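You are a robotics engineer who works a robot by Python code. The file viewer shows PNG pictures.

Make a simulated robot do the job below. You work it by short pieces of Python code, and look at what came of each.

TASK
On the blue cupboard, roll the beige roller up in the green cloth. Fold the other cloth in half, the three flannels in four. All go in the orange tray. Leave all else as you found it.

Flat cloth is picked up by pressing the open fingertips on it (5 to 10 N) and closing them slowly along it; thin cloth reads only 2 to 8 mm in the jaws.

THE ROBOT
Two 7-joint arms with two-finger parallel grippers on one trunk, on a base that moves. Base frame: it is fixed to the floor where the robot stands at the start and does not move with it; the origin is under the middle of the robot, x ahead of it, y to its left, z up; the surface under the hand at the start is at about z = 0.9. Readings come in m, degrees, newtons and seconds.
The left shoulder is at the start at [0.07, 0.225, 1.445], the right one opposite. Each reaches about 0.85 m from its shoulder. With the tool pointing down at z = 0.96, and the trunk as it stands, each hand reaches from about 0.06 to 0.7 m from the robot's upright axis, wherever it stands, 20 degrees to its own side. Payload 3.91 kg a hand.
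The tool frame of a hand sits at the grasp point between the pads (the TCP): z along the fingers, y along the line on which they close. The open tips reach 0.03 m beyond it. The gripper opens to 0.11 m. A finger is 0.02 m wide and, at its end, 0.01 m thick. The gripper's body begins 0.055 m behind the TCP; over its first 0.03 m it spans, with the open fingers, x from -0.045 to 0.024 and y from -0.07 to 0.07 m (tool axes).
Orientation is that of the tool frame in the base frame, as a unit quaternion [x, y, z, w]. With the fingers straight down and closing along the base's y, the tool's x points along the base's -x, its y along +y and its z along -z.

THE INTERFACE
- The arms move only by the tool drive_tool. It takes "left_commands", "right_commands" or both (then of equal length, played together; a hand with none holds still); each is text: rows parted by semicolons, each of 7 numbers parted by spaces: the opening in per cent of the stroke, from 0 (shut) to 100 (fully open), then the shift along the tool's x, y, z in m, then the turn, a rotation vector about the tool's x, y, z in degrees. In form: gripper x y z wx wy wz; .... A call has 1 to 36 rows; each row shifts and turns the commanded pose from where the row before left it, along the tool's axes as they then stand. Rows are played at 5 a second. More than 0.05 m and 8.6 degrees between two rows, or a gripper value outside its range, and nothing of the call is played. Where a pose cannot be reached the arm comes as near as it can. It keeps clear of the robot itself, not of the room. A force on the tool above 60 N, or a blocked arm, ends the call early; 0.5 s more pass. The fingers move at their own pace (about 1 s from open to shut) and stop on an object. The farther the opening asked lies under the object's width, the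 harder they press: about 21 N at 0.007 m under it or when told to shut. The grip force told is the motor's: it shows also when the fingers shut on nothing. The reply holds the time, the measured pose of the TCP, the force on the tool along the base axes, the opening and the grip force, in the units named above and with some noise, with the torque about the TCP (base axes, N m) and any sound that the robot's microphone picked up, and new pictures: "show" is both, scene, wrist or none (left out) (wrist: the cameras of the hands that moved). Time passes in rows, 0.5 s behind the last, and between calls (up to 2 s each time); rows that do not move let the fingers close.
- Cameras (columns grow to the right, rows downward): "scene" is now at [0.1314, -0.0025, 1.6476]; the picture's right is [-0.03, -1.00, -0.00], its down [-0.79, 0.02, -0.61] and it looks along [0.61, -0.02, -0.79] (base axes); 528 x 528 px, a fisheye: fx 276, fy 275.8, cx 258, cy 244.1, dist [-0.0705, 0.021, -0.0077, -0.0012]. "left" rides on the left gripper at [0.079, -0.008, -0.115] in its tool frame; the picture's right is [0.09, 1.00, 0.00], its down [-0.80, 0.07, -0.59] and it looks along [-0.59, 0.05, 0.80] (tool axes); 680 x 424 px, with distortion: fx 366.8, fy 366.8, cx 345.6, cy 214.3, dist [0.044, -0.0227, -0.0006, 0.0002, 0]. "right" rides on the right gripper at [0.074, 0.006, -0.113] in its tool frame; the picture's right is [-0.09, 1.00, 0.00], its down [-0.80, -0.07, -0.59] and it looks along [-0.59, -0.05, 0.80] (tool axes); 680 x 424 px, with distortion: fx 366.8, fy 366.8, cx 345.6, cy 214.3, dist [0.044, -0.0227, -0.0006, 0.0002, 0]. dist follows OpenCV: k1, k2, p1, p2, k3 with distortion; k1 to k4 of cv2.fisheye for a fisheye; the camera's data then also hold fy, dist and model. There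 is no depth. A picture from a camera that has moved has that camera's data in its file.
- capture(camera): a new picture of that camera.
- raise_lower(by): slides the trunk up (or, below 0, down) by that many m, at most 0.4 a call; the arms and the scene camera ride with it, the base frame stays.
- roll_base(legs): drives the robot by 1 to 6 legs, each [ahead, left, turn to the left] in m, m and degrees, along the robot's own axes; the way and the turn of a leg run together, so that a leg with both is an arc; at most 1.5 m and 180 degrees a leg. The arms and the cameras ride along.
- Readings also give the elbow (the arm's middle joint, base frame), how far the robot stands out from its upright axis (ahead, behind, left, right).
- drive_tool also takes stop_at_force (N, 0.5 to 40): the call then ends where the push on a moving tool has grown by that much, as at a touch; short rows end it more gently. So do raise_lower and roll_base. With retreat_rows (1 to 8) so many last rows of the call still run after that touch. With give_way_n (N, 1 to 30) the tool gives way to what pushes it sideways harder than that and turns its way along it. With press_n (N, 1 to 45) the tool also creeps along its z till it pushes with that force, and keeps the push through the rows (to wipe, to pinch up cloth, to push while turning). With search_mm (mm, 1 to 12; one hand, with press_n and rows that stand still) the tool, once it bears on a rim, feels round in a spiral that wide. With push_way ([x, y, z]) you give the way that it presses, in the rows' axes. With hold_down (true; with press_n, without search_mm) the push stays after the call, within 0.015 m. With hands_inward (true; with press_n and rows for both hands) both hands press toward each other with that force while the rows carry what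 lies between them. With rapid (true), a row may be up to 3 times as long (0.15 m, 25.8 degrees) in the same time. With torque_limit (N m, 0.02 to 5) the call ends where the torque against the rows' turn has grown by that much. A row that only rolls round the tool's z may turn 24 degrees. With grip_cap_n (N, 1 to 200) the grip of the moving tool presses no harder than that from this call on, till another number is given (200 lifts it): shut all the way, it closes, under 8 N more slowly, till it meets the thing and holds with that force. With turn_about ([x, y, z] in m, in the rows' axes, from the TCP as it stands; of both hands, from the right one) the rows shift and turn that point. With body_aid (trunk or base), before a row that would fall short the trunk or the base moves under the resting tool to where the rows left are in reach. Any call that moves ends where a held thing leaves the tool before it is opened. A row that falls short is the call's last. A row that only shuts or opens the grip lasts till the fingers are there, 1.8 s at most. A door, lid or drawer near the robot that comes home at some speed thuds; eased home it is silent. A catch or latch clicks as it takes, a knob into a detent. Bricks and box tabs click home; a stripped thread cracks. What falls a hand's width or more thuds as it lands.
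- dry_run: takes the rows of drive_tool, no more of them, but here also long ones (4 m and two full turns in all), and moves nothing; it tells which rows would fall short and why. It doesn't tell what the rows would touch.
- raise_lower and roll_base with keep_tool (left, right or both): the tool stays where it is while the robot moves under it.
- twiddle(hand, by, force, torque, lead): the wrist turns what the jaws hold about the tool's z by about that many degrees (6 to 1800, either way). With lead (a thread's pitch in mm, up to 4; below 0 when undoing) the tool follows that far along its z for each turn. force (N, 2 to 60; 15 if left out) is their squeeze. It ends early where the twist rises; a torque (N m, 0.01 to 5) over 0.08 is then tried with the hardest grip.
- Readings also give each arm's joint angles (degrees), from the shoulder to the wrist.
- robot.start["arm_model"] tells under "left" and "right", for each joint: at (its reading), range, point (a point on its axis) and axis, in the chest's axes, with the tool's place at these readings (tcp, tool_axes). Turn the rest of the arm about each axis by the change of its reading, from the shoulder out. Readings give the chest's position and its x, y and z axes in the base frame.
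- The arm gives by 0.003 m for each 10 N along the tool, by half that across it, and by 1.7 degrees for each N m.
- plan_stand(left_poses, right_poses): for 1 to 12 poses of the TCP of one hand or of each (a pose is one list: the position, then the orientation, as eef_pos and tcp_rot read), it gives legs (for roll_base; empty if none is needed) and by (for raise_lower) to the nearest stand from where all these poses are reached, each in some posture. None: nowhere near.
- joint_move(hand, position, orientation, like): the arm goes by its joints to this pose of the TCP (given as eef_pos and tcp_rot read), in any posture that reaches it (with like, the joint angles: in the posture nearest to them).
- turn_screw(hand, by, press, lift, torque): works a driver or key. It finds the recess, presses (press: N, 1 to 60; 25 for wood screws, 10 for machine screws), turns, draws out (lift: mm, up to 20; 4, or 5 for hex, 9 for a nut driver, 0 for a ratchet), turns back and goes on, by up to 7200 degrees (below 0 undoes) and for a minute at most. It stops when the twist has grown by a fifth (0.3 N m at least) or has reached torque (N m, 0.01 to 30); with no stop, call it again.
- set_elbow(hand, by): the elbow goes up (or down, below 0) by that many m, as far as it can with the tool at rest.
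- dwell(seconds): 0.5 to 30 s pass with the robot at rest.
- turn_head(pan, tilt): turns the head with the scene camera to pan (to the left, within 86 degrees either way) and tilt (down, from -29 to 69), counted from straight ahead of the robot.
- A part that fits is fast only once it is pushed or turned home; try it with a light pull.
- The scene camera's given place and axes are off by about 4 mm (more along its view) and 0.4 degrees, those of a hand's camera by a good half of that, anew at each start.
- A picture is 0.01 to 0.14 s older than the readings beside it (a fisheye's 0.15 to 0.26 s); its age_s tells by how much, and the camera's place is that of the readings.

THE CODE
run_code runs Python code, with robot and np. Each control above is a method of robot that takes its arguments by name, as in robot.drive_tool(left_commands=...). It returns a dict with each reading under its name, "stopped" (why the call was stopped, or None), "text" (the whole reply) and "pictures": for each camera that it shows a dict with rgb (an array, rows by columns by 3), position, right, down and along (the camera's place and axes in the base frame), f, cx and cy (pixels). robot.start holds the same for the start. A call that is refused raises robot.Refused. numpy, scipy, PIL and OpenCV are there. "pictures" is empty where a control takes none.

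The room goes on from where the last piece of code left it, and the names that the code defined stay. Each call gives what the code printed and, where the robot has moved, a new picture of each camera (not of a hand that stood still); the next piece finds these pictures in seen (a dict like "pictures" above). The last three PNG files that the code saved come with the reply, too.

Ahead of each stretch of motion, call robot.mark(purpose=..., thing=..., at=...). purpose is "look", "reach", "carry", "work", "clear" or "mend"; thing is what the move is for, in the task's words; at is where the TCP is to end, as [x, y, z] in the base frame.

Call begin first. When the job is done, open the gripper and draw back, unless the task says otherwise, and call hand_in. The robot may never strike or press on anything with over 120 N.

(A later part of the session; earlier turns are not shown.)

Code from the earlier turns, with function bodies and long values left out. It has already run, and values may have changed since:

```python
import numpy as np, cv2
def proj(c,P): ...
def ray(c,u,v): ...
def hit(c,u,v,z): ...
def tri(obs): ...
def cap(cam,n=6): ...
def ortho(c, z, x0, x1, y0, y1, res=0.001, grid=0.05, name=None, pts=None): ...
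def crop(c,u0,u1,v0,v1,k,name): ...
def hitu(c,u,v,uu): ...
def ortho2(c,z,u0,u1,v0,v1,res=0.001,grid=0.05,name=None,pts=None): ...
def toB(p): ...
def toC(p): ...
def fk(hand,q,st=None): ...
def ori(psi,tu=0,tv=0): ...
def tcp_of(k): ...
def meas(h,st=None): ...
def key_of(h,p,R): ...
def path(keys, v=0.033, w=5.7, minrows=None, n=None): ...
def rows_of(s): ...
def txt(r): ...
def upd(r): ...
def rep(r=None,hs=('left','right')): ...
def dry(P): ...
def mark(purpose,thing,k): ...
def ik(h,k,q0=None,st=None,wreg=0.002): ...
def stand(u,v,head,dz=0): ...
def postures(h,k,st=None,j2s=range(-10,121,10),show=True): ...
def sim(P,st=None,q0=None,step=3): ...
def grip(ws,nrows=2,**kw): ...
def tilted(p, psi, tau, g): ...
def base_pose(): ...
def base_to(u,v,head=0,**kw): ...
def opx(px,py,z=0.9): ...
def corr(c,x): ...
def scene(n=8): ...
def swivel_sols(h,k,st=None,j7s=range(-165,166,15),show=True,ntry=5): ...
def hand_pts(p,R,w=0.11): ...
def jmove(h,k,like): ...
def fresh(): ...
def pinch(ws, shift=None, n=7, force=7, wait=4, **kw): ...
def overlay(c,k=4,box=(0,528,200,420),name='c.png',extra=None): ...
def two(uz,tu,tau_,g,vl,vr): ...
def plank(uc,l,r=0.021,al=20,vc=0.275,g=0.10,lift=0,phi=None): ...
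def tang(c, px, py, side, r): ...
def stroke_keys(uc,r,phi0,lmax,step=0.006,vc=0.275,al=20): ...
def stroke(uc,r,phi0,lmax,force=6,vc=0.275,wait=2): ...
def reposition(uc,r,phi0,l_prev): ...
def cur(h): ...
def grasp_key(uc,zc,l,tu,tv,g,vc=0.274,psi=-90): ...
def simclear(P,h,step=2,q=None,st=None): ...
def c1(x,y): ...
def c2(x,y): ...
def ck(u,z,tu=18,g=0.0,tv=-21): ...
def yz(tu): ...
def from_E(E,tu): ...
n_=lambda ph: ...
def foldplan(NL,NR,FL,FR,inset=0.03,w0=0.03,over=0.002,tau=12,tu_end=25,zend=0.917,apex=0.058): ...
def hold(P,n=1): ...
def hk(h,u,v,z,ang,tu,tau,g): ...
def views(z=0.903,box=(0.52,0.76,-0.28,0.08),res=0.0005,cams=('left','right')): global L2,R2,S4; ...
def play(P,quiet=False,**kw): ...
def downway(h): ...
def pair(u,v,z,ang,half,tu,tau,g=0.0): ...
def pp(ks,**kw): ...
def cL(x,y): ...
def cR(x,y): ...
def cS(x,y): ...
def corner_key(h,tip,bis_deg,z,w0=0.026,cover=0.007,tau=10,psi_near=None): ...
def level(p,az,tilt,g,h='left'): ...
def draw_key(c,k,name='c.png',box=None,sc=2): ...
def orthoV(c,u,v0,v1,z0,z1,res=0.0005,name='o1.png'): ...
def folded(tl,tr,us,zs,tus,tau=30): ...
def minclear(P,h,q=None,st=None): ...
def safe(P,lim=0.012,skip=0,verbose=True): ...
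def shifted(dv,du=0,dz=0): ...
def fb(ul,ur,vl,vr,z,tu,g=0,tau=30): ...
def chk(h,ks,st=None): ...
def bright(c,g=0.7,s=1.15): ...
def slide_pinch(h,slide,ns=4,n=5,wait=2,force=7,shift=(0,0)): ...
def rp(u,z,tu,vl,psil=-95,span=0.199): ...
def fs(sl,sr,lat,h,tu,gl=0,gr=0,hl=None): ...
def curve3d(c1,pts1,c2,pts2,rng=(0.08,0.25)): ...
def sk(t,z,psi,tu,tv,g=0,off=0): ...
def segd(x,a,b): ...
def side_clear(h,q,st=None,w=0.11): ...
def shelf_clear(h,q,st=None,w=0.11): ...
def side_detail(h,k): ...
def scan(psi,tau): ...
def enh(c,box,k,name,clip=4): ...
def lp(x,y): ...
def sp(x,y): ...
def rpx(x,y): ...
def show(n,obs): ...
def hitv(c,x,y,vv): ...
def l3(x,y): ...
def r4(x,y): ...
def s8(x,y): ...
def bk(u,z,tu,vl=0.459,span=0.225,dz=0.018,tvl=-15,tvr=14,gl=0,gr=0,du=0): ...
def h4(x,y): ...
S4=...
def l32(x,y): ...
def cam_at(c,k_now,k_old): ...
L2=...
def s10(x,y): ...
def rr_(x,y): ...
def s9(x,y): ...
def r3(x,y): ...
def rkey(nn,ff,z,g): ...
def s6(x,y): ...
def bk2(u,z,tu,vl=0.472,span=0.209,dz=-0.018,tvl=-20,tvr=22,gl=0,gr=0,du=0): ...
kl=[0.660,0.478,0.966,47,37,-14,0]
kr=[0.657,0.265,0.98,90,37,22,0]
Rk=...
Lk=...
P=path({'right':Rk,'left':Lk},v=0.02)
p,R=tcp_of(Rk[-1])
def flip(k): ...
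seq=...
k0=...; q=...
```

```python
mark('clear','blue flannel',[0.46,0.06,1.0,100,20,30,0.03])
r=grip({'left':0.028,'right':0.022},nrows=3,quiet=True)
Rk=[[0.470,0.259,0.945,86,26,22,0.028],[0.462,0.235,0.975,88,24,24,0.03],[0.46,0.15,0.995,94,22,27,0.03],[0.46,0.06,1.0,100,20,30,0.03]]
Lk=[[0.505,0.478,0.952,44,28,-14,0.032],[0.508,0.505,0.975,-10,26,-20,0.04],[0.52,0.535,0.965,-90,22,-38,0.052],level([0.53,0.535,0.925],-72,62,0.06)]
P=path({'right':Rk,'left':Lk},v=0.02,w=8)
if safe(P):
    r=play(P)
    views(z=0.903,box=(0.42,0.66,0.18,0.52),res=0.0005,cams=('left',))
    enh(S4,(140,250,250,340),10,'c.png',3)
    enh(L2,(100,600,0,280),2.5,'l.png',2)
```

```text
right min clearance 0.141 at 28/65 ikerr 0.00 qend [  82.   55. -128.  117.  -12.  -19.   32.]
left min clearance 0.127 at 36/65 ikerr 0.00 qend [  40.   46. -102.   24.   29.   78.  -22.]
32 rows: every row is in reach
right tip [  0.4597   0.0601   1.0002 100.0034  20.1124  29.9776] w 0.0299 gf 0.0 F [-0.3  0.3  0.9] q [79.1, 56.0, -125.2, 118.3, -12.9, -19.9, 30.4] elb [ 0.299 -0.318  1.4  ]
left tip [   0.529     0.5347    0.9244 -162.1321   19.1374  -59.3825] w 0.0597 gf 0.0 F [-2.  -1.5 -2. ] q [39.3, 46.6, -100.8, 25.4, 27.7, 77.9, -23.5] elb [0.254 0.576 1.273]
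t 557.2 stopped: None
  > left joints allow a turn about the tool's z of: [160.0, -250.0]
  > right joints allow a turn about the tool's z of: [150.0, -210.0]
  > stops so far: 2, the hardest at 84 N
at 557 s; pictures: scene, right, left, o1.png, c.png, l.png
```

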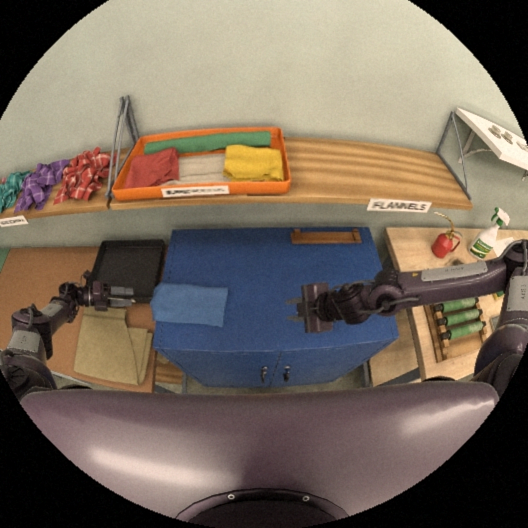

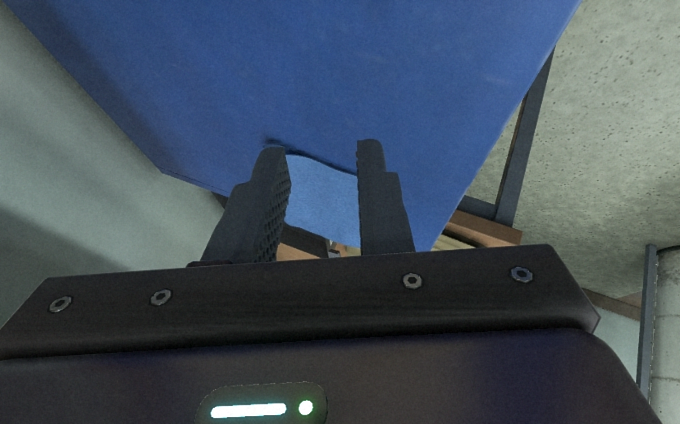

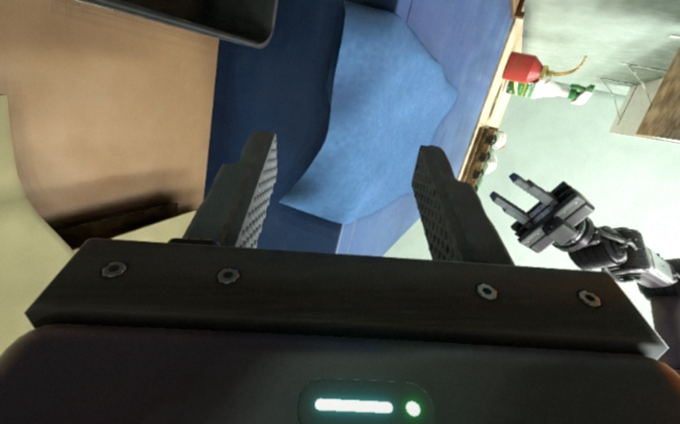

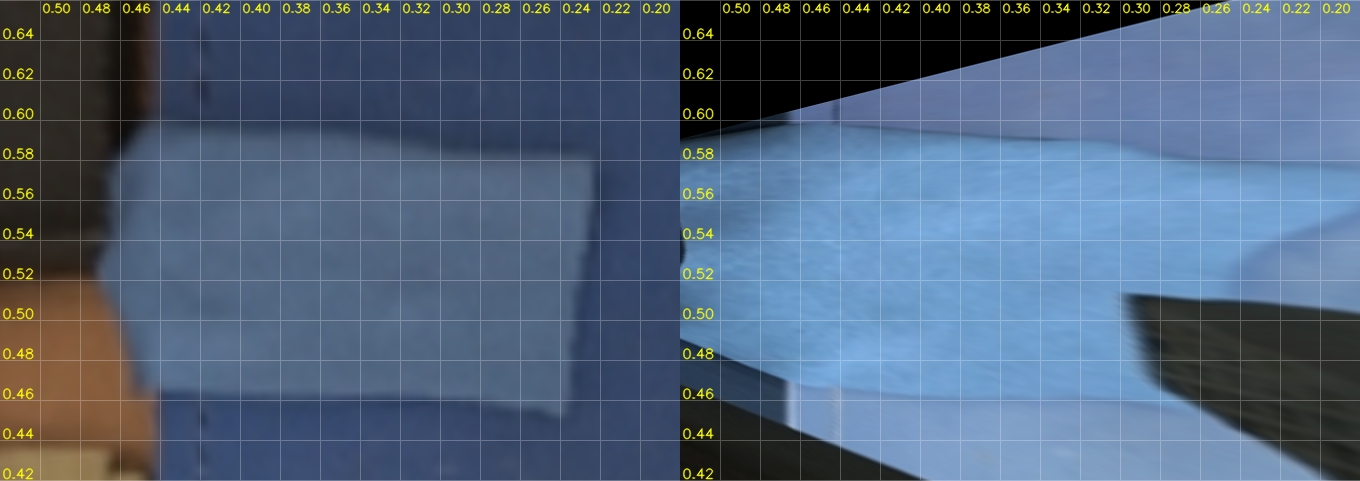

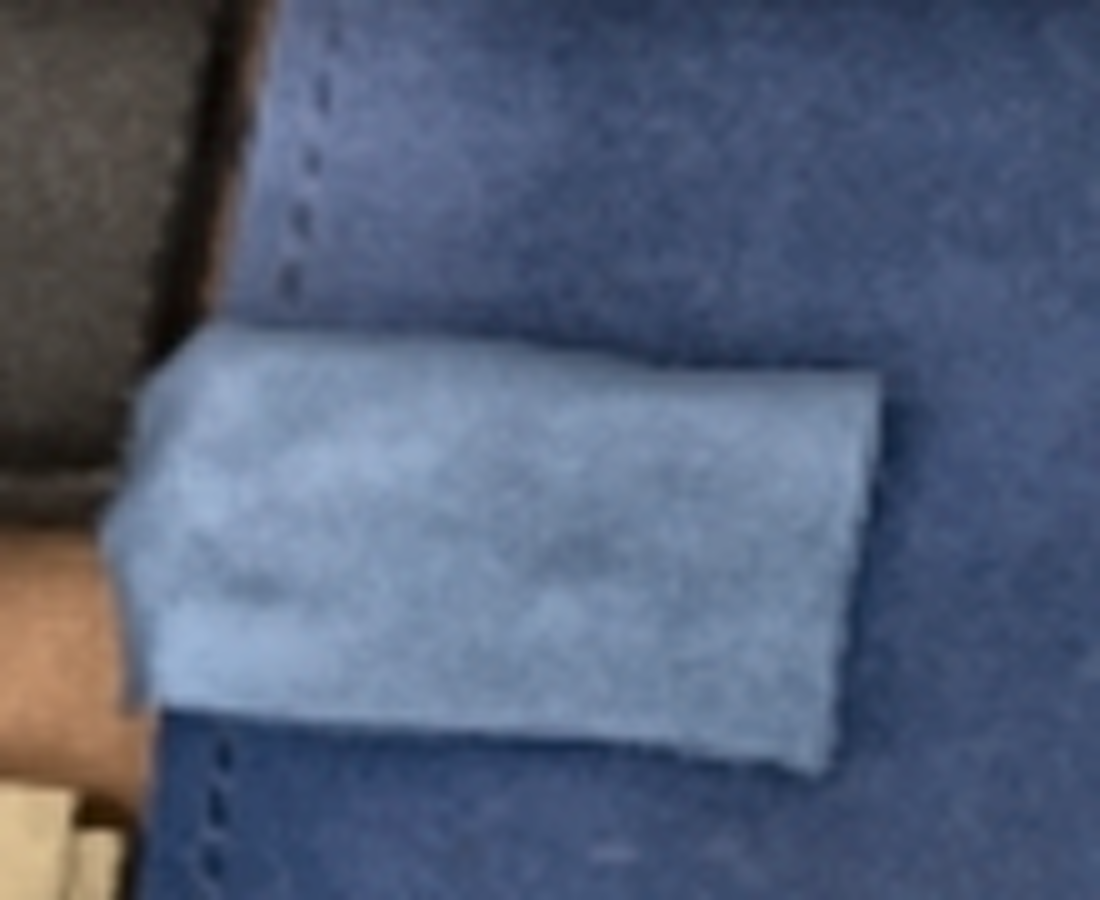

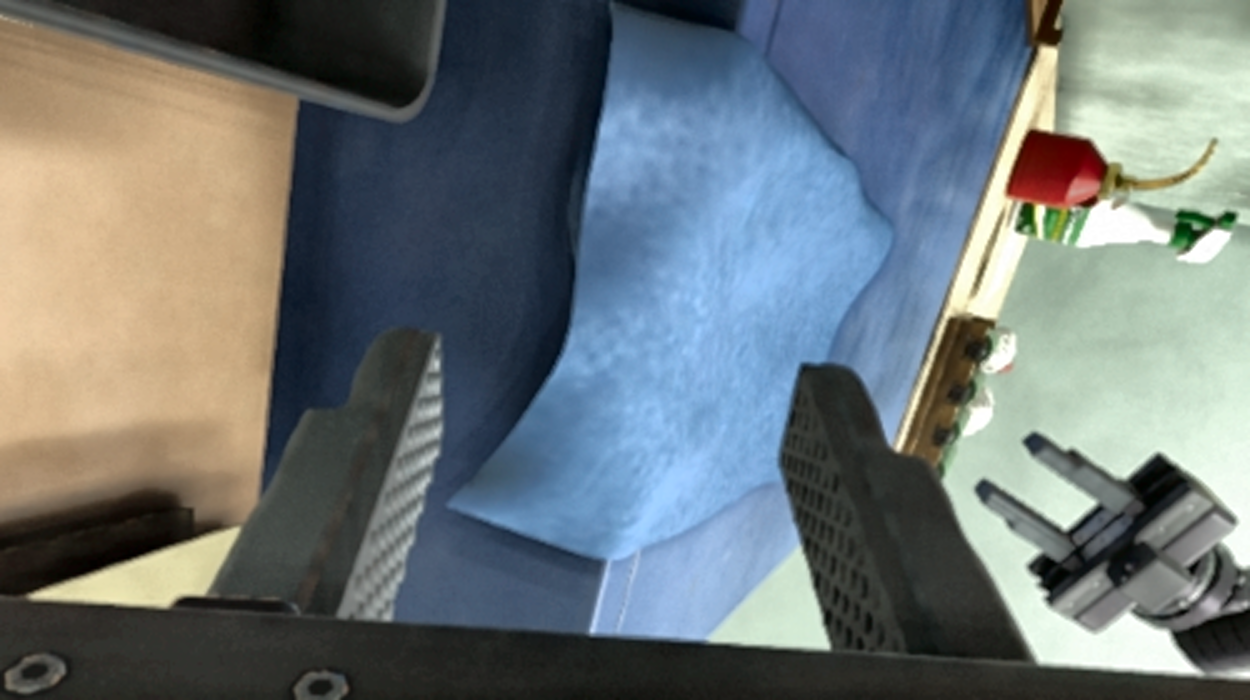

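```python
def l25(x,y): return (100+x/2.5-0.5,y/2.5-0.5)
def s10(x,y): return (140+x/10-0.5,250+y/10-0.5)
G=cur('left')[:3]
show('A',[(L2,*l25(447,507)),(S4,*s10(133,712))])
show('mid',[(L2,*l25(570,325)),(S4,*s10(100,540))])
show('far',[(L2,*l25(611,3)),(S4,*s10(135,410))])
for px in((447,507),(540,385),(574,270),(572,220),(592,130),(611,3)):
    print(px,[hitv(L2,*l25(*px),vv).round(3).tolist() for vv in(0.46,0.475,0.49)])
k2=level([0.547,0.4465,0.891],-76,68,0.08)
draw_key(bright(L2),k2,'c.png',box=(150,550,0,280),sc=3)
p,R=tcp_of(k2); print([ (p+R@np.array([x,s*0.04,0.03])).round(4).tolist() for s in(-1,1) for x in(-.01,.01)])
print('tray corner',[toC(hit(L2,*l25(*px),0.84)).round(3) for px in((385,120),(425,100),(440,40),(200,72))])
```

```text
A [0.475 0.472 0.857] [array([ 4.1, -6.6]), array([-0.8,  1.4])] dist 0.106
mid [0.529 0.479 0.884] [array([ 0.1, -0.1]), array([0., 0.])] dist 0.069
far [0.59  0.48  0.875] [array([-8.4, 12.7]), array([ 0.1, -2.2])] dist 0.096
(447, 507) [[0.464, 0.46, 0.847], [0.471, 0.475, 0.857], [0.477, 0.49, 0.866]]
(540, 385) [[0.508, 0.46, 0.87], [0.512, 0.475, 0.877], [0.515, 0.49, 0.885]]
(574, 270) [[0.54, 0.46, 0.873], [0.541, 0.475, 0.88], [0.543, 0.49, 0.888]]
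(572, 220) [[0.552, 0.46, 0.869], [0.552, 0.475, 0.877], [0.553, 0.49, 0.885]]
(592, 130) [[0.573, 0.46, 0.87], [0.572, 0.475, 0.877], [0.571, 0.49, 0.885]]
(611, 3) [[0.601, 0.46, 0.868], [0.598, 0.475, 0.876], [0.595, 0.49, 0.884]]
[[0.5337, 0.4586, 0.8539], [0.5531, 0.4635, 0.8539], [0.5409, 0.4295, 0.9281], [0.5603, 0.4344, 0.9281]]
tray corner [array([0.563, 0.501, 0.84 ]), array([0.57 , 0.488, 0.84 ]), array([0.583, 0.485, 0.84 ]), array([0.563, 0.551, 0.84 ])]
at 557 s; pictures: c.png
```

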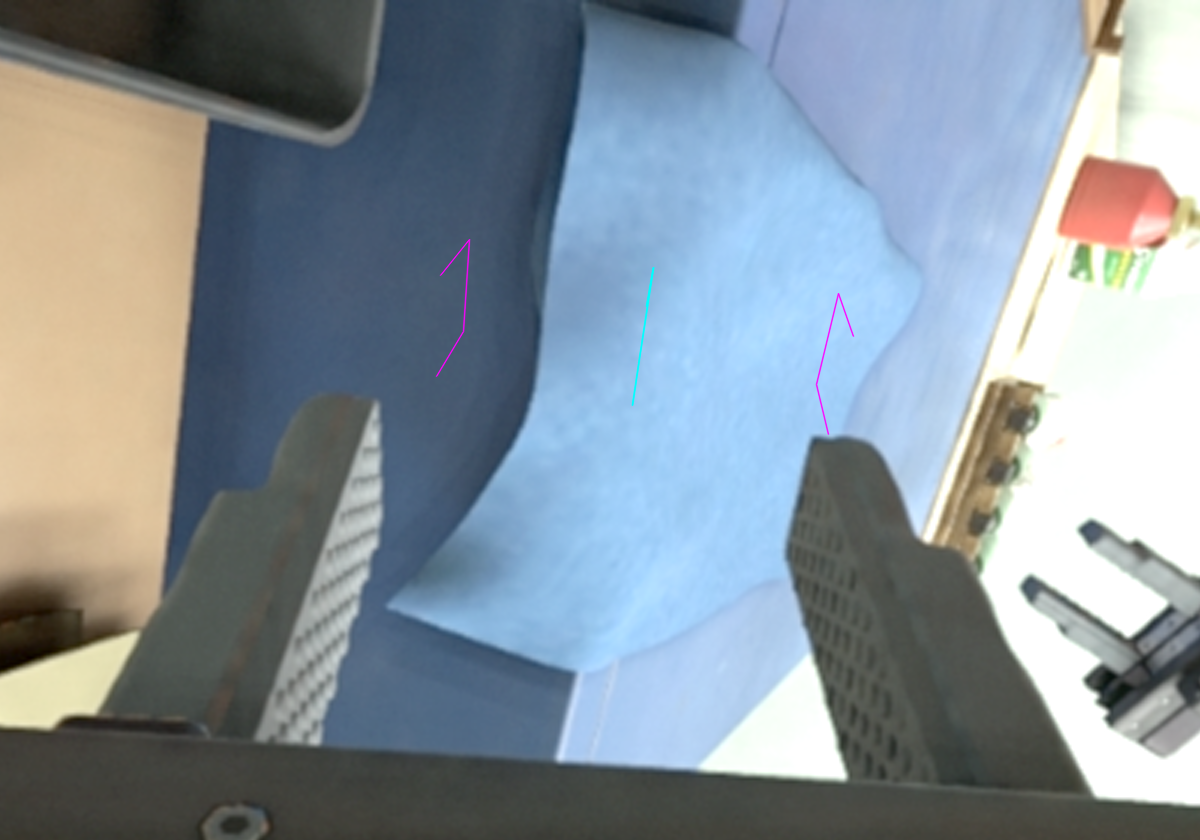

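```python
k1=level([0.531,0.495,0.898],-76,68,0.07); k2=level([0.544,0.446,0.896],-76,68,0.07); k3=level([0.5415,0.4555,0.906],-76,68,0)
P=path({'left':[k1,k2],'right':[[0.445,-0.07,1.03,105,20,35,0.03],[0.43,-0.16,1.06,108,18,40,0.03]]},v=0.03,minrows=3)
mark('reach','blue flannel',k3)
if safe(P):
    r=play(P,quiet=True)
    La=cap('left',2)
    k=cur('left'); s=np.array([k+(np.array(k3)-k)*t for t in np.linspace(0,1,7)]+[k3]*2)
    r=play({'left':s})
    L2=cap('left',3); enh(La,(150,550,0,280),3.2,'c.png',2); enh(L2,(150,550,0,280),3.2,'l.png',2)
```

```text
left min clearance 0.188 at 0/17 ikerr 0.82 qend [ 40.  34. -94.  18.  -0.  81. -49.]
right min clearance 0.146 at 16/17 ikerr 0.00 qend [  90.   97. -124.  112.  -32.   24.   -4.]
8 rows: left hand would fall short: row 3, 4 (row 3: the arm is stretched; short by 0.006 m and 1.0 degrees; another posture of the arm reaches the last pose; with body_aid the robot looks for a place from which the rows are in reach)
NOT SAFE - not played
at 557 s; pictures: scene
```

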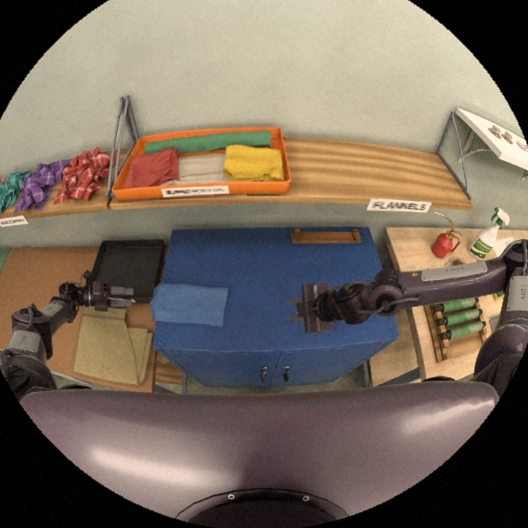

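```python
k1=level([0.528,0.497,0.899],-71,64,0.07); k2=level([0.545,0.445,0.896],-71,65,0.07); k3=level([0.5425,0.4555,0.906],-71,65,0)
p,R=tcp_of(k2); print([ (p+R@np.array([x,s*0.035,0.03])).round(4).tolist() for s in(-1,1) for x in(-.01,.01)])
P=path({'left':[k1,k2],'right':[[0.445,-0.07,1.03,105,20,35,0.03],[0.43,-0.16,1.06,108,18,40,0.03]]},v=0.03,minrows=3)
mark('reach','blue flannel',k3)
if safe(P):
    r=play(P,quiet=True)
    La=cap('left',2)
    k=cur('left'); s=np.array([k+(np.array(k3)-k)*t for t in np.linspace(0,1,7)]+[k3]*2)
    r=play({'left':s})
    L2=cap('left',3); enh(La,(150,550,0,280),3.2,'c.png',2); enh(L2,(150,550,0,280),3.2,'l.png',2)
```

```text
[[0.5307, 0.4557, 0.8643], [0.5496, 0.4622, 0.8643], [0.5404, 0.4278, 0.9277], [0.5593, 0.4343, 0.9277]]
left min clearance 0.188 at 0/17 ikerr 0.00 qend [  39.   41. -104.   32.   29.   67.  -23.]
right min clearance 0.146 at 16/17 ikerr 0.00 qend [  90.   97. -124.  112.  -32.   24.   -4.]
8 rows: every row is in reach
left tip [   0.543     0.4556    0.9059 -160.8826   21.5502  -61.5978] w 0.0041 gf 2.6 F [-2.3 -2.9 -1.9] q [39.9, 44.4, -104.3, 34.7, 30.2, 66.4, -22.3] elb [0.26  0.567 1.269]
t 561.8 stopped: None
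  > left joints allow a turn about the tool's z of: [170.0, -260.0]
  > stops so far: 2, the hardest at 84 N
at 562 s; pictures: scene, right, left, c.png, l.png
```

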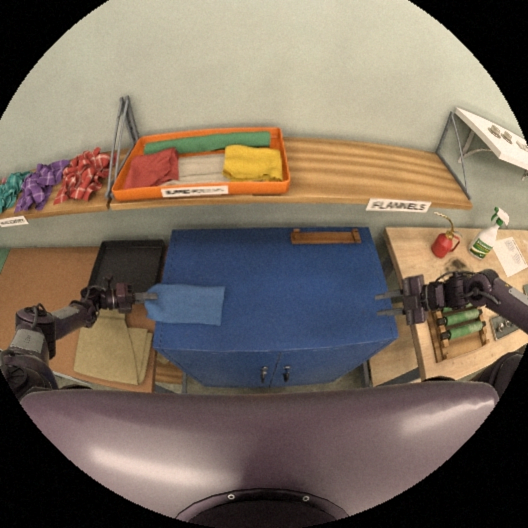

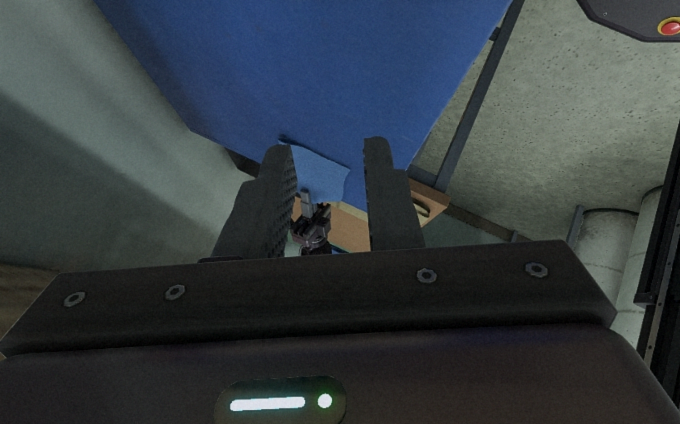

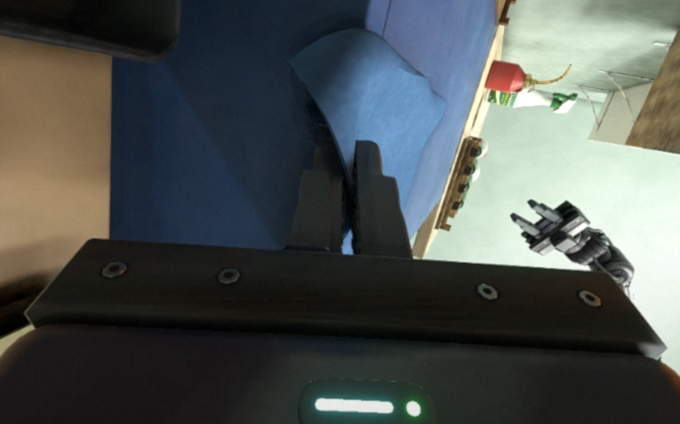

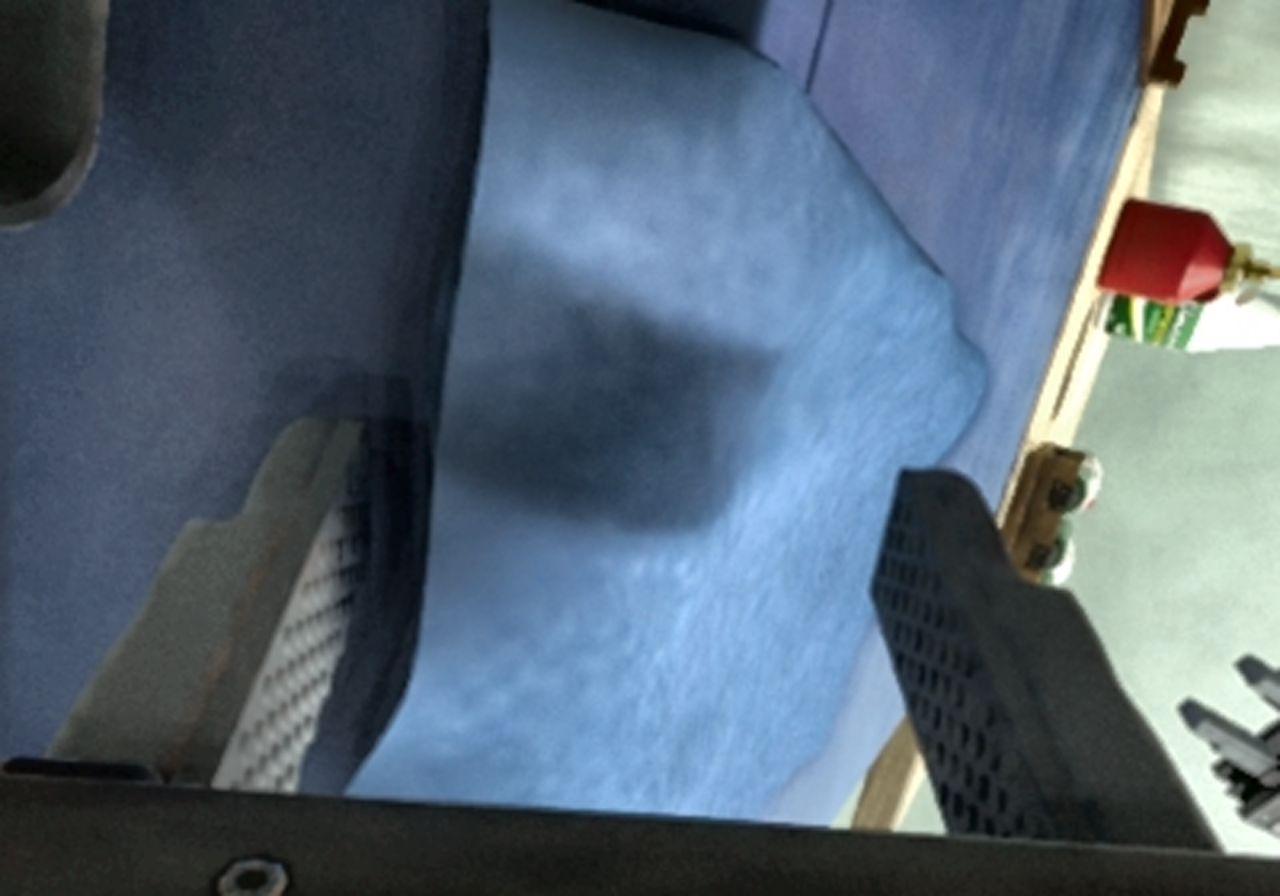

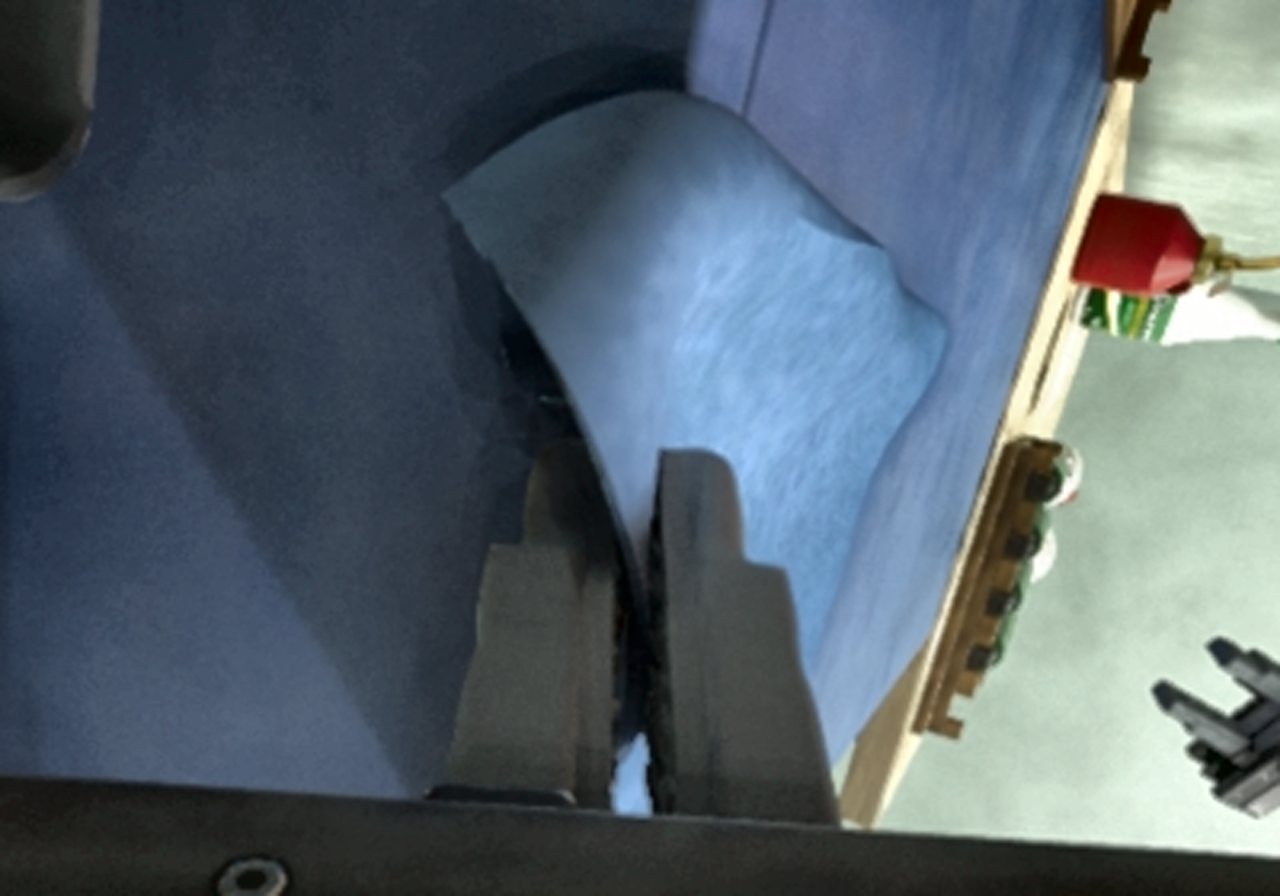

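```python
views(z=0.903,box=(0.42,0.66,0.18,0.54),res=0.0005,cams=())
enh(S4,(135,245,255,345),10,'c.png',3)
```

```text
at 562 s; pictures: o1.png, c.png
```

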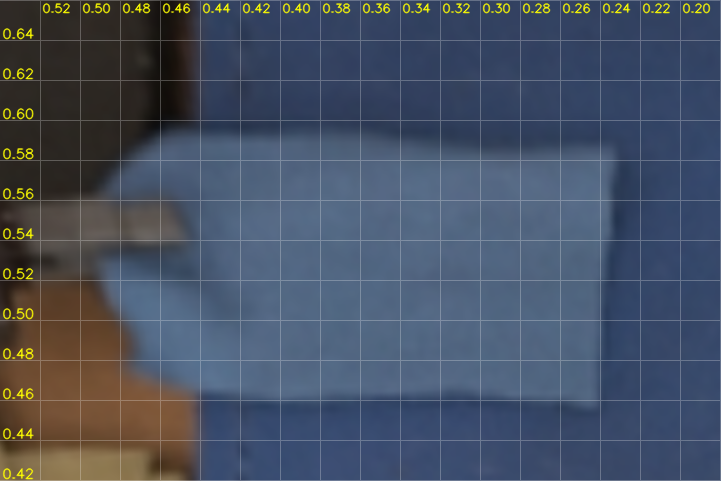

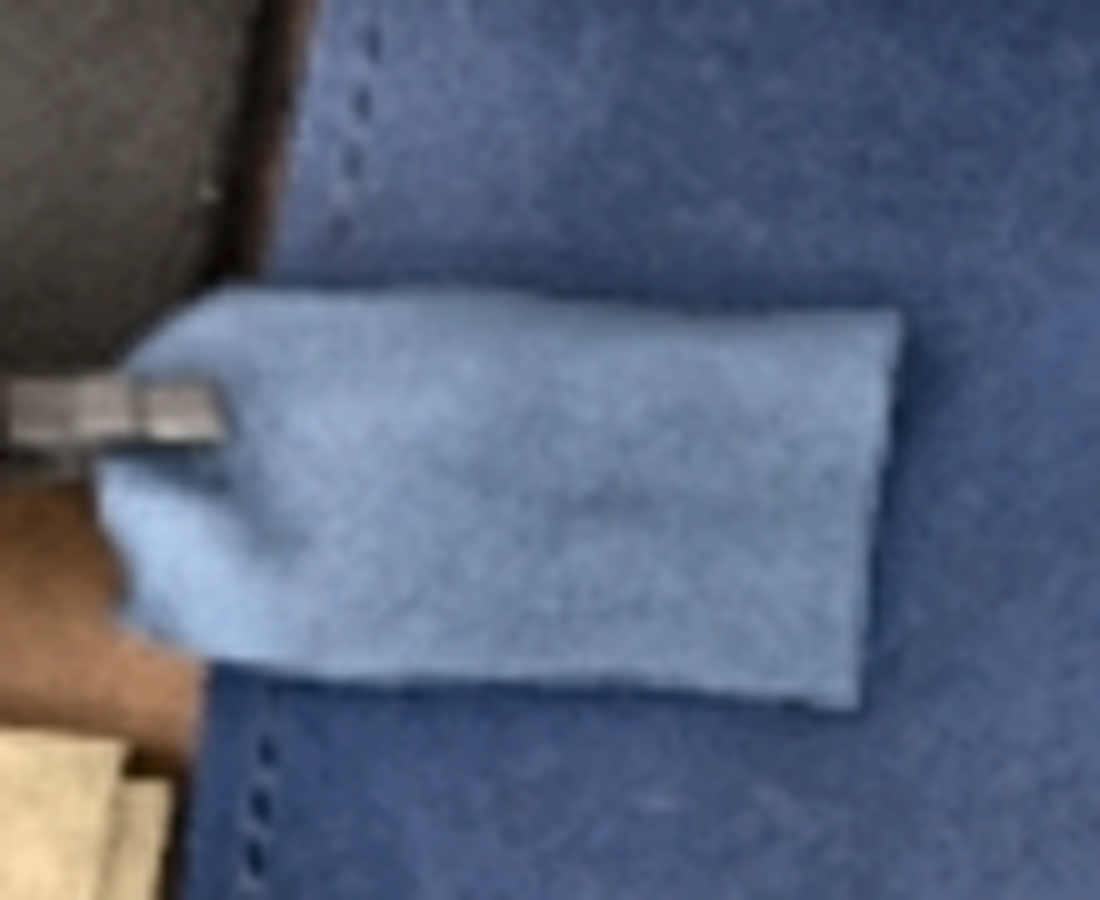

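```python
Er=np.array([0.521,0.237]); an=-2.0; off=0.014
ks=[sk(0.217,0.925,-161,20,-55,0,off),sk(0.199,0.955,-164,20,-42,0,off),sk(0.163,0.982,-169,20,-22,0,off),sk(0.119,0.991,-173,20,-2,0,off),sk(0.076,0.979,-177,20,16,0,off),sk(0.049,0.951,-180,20,29,0,off)]
chk('left',ks)
P=path({'left':ks},v=0.02,w=6)
mark('work','blue flannel',ks[-1])
if safe(P):
    r=play(P)
    views(z=0.905,box=(0.42,0.66,0.18,0.44),res=0.0005,cams=('left',))
    enh(S4,(160,270,255,345),10,'c.png',3); enh(L2,(50,650,0,280),2.2,'l.png',2)
```

```text
[   0.543    0.453    0.925 -163.      18.068  -55.664    0.   ] [  55.   52. -121.   52.   24.   55.  -26.] 0.0 clr 0.169 [[0.27, 0.6, 1.32], [0.42, 0.64, 1.08]]
[   0.542    0.435    0.955 -166.      18.522  -42.672    0.   ] [  78.   60. -135.   78.    4.   33.  -41.] 0.0 clr 0.117 [[0.27, 0.62, 1.4], [0.43, 0.6, 1.16]]
[   0.541    0.399    0.982 -171.      19.22   -22.685    0.   ] [  94.   60. -139.   99.  -16.    3.  -45.] 0.0 clr 0.077 [[0.28, 0.62, 1.44], [0.44, 0.51, 1.24]]
[   0.539    0.355    0.991 -175.      19.918   -2.697    0.   ] [  97.   43. -136.  106.  -35.  -21.  -30.] 0.0 clr 0.062 [[0.35, 0.57, 1.46], [0.46, 0.38, 1.27]]
[   0.538    0.312    0.979 -179.      20.546   15.292    0.   ] [  91.   18. -132.   96.  -60.  -26.  -10.] 0.0 clr 0.062 [[0.41, 0.45, 1.44], [0.47, 0.24, 1.25]]
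[   0.537    0.285    0.951 -182.      21.      28.284    0.   ] [  82.   -1. -133.   78.  -73.  -24.   -5.] 0.0 clr 0.074 [[0.41, 0.35, 1.39], [0.47, 0.15, 1.2]]
left min clearance 0.062 at 20/33 ikerr 0.00 qend [  85.   -3. -137.   79.  -71.  -20.   -2.]
16 rows: every row is in reach
left tip [   0.5357    0.2854    0.9515 -182.0332   20.9728   27.9724] w 0.0039 gf 2.3 F [-2.  -0.7 -0.2] q [78.1, 4.2, -124.5, 78.6, -78.2, -31.1, -7.7] elb [0.411 0.378 1.373]
t 565.7 stopped: None
  > left joints allow a turn about the tool's z of: [170.0, -180.0]
  > stops so far: 2, the hardest at 84 N
at 566 s; pictures: scene, left, o1.png, c.png, l.png
```

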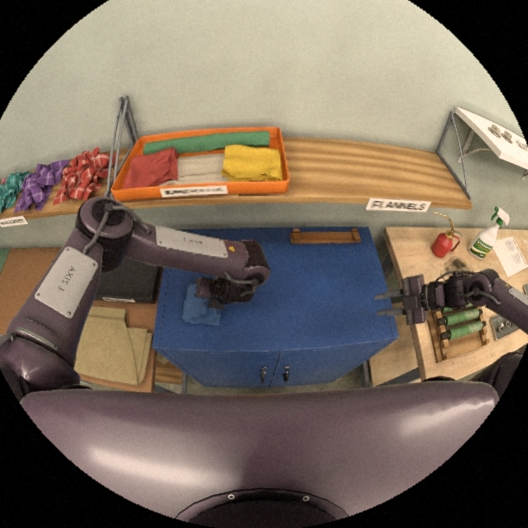

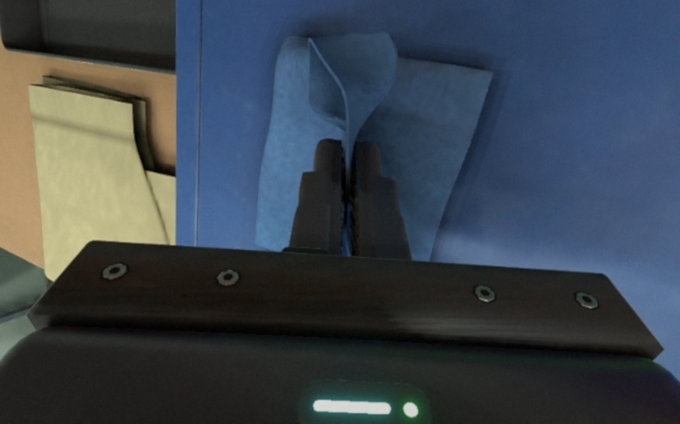

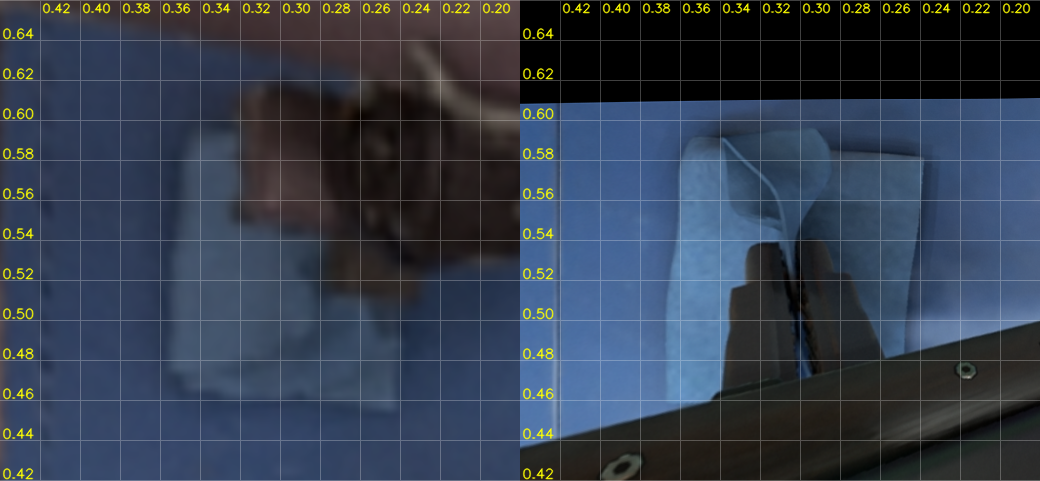

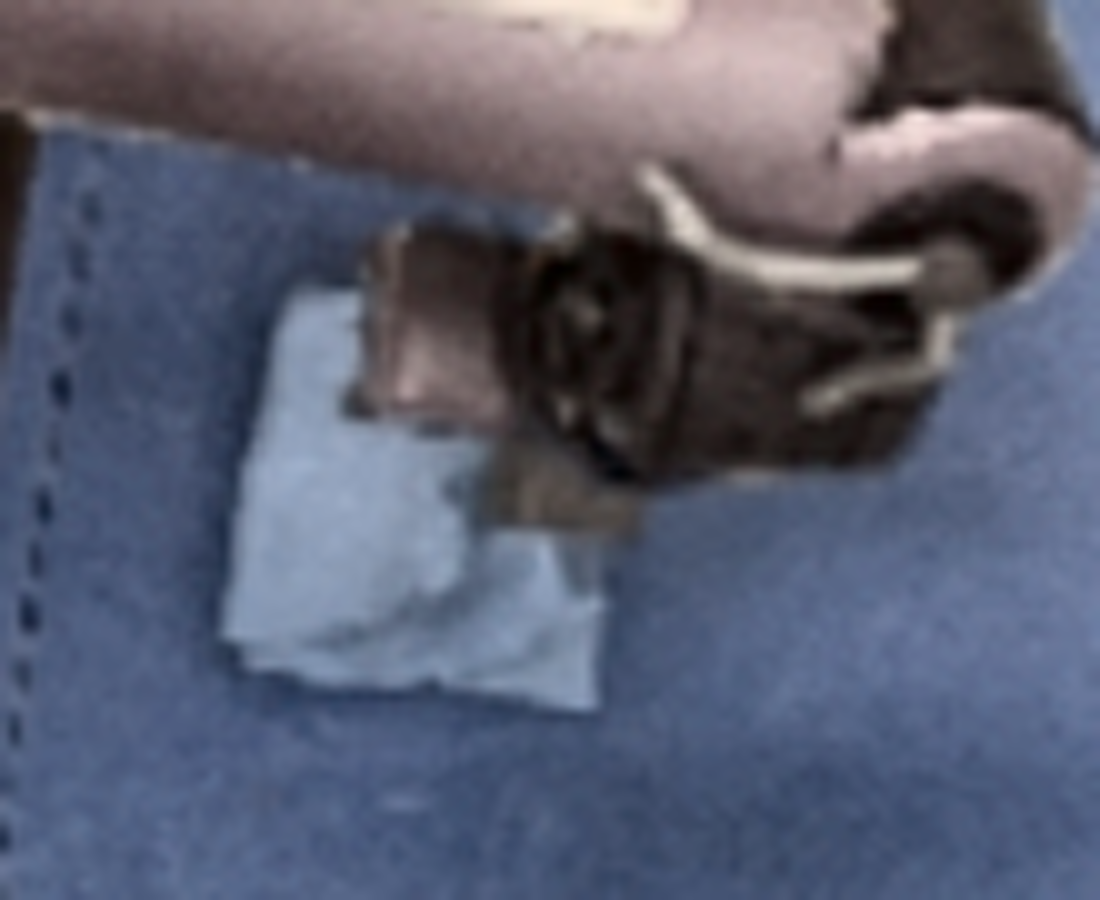

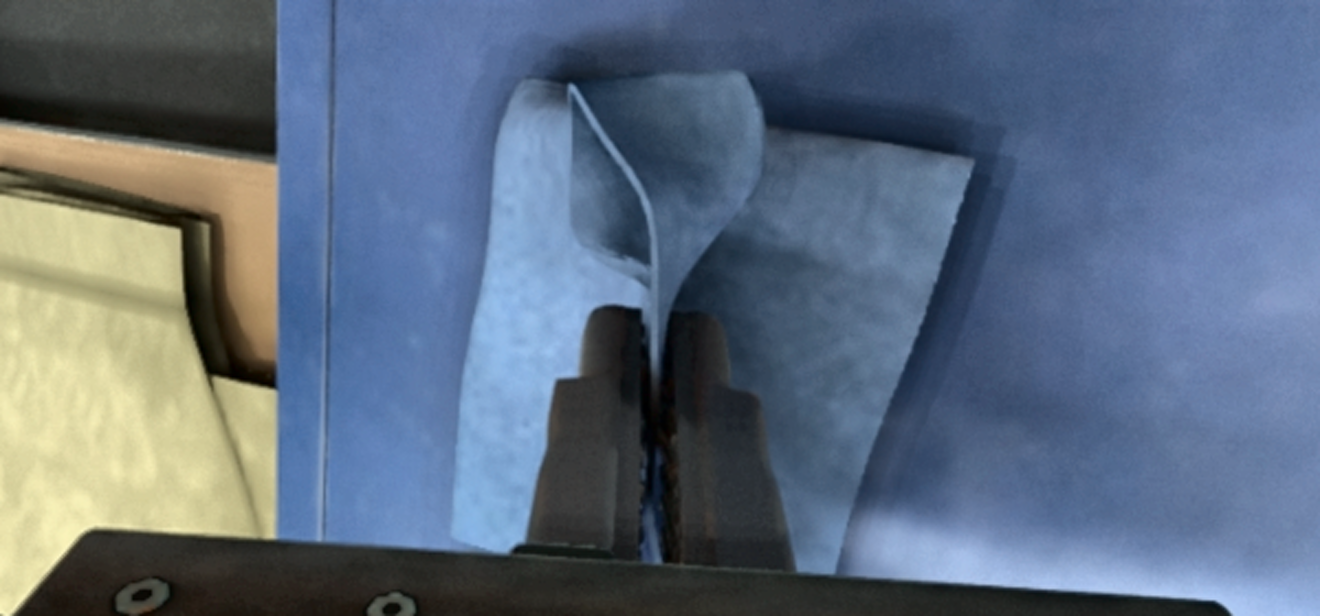

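```python
ks=[sk(0.036,0.926,-180,21,40,0,off)]
chk('left',ks)
P=path({'left':ks},v=0.012,w=4)
mark('work','blue flannel',ks[-1])
if safe(P):
    r=play(P)
    views(z=0.905,box=(0.42,0.66,0.18,0.44),res=0.0005,cams=('left',))
    enh(S4,(160,270,255,345),10,'c.png',3); enh(L2,(50,650,0,280),2.2,'l.png',2)
```

```text
[   0.536    0.272    0.926 -182.      22.383   39.243    0.   ] [  69.  -11. -130.   55.  -84.  -30.   -9.] 0.0 clr 0.101 [[0.39, 0.3, 1.33], [0.47, 0.1, 1.14]]
left min clearance 0.067 at 0/7 ikerr 0.00 qend [  69.  -11. -130.   55.  -84.  -30.   -9.]
3 rows: every row is in reach
left tip [   0.5361    0.2716    0.9263 -181.9573   22.3993   39.7589] w 0.0039 gf 2.4 F [-0.8 -0.4  0.9] q [69.5, -12.3, -132.3, 55.8, -83.9, -27.4, -7.1] elb [0.386 0.293 1.332]
t 567.2 stopped: None
  > left joints allow a turn about the tool's z of: [170.0, -180.0]
  > stops so far: 2, the hardest at 84 N
at 567 s; pictures: scene, left, o1.png, c.png, l.png
```

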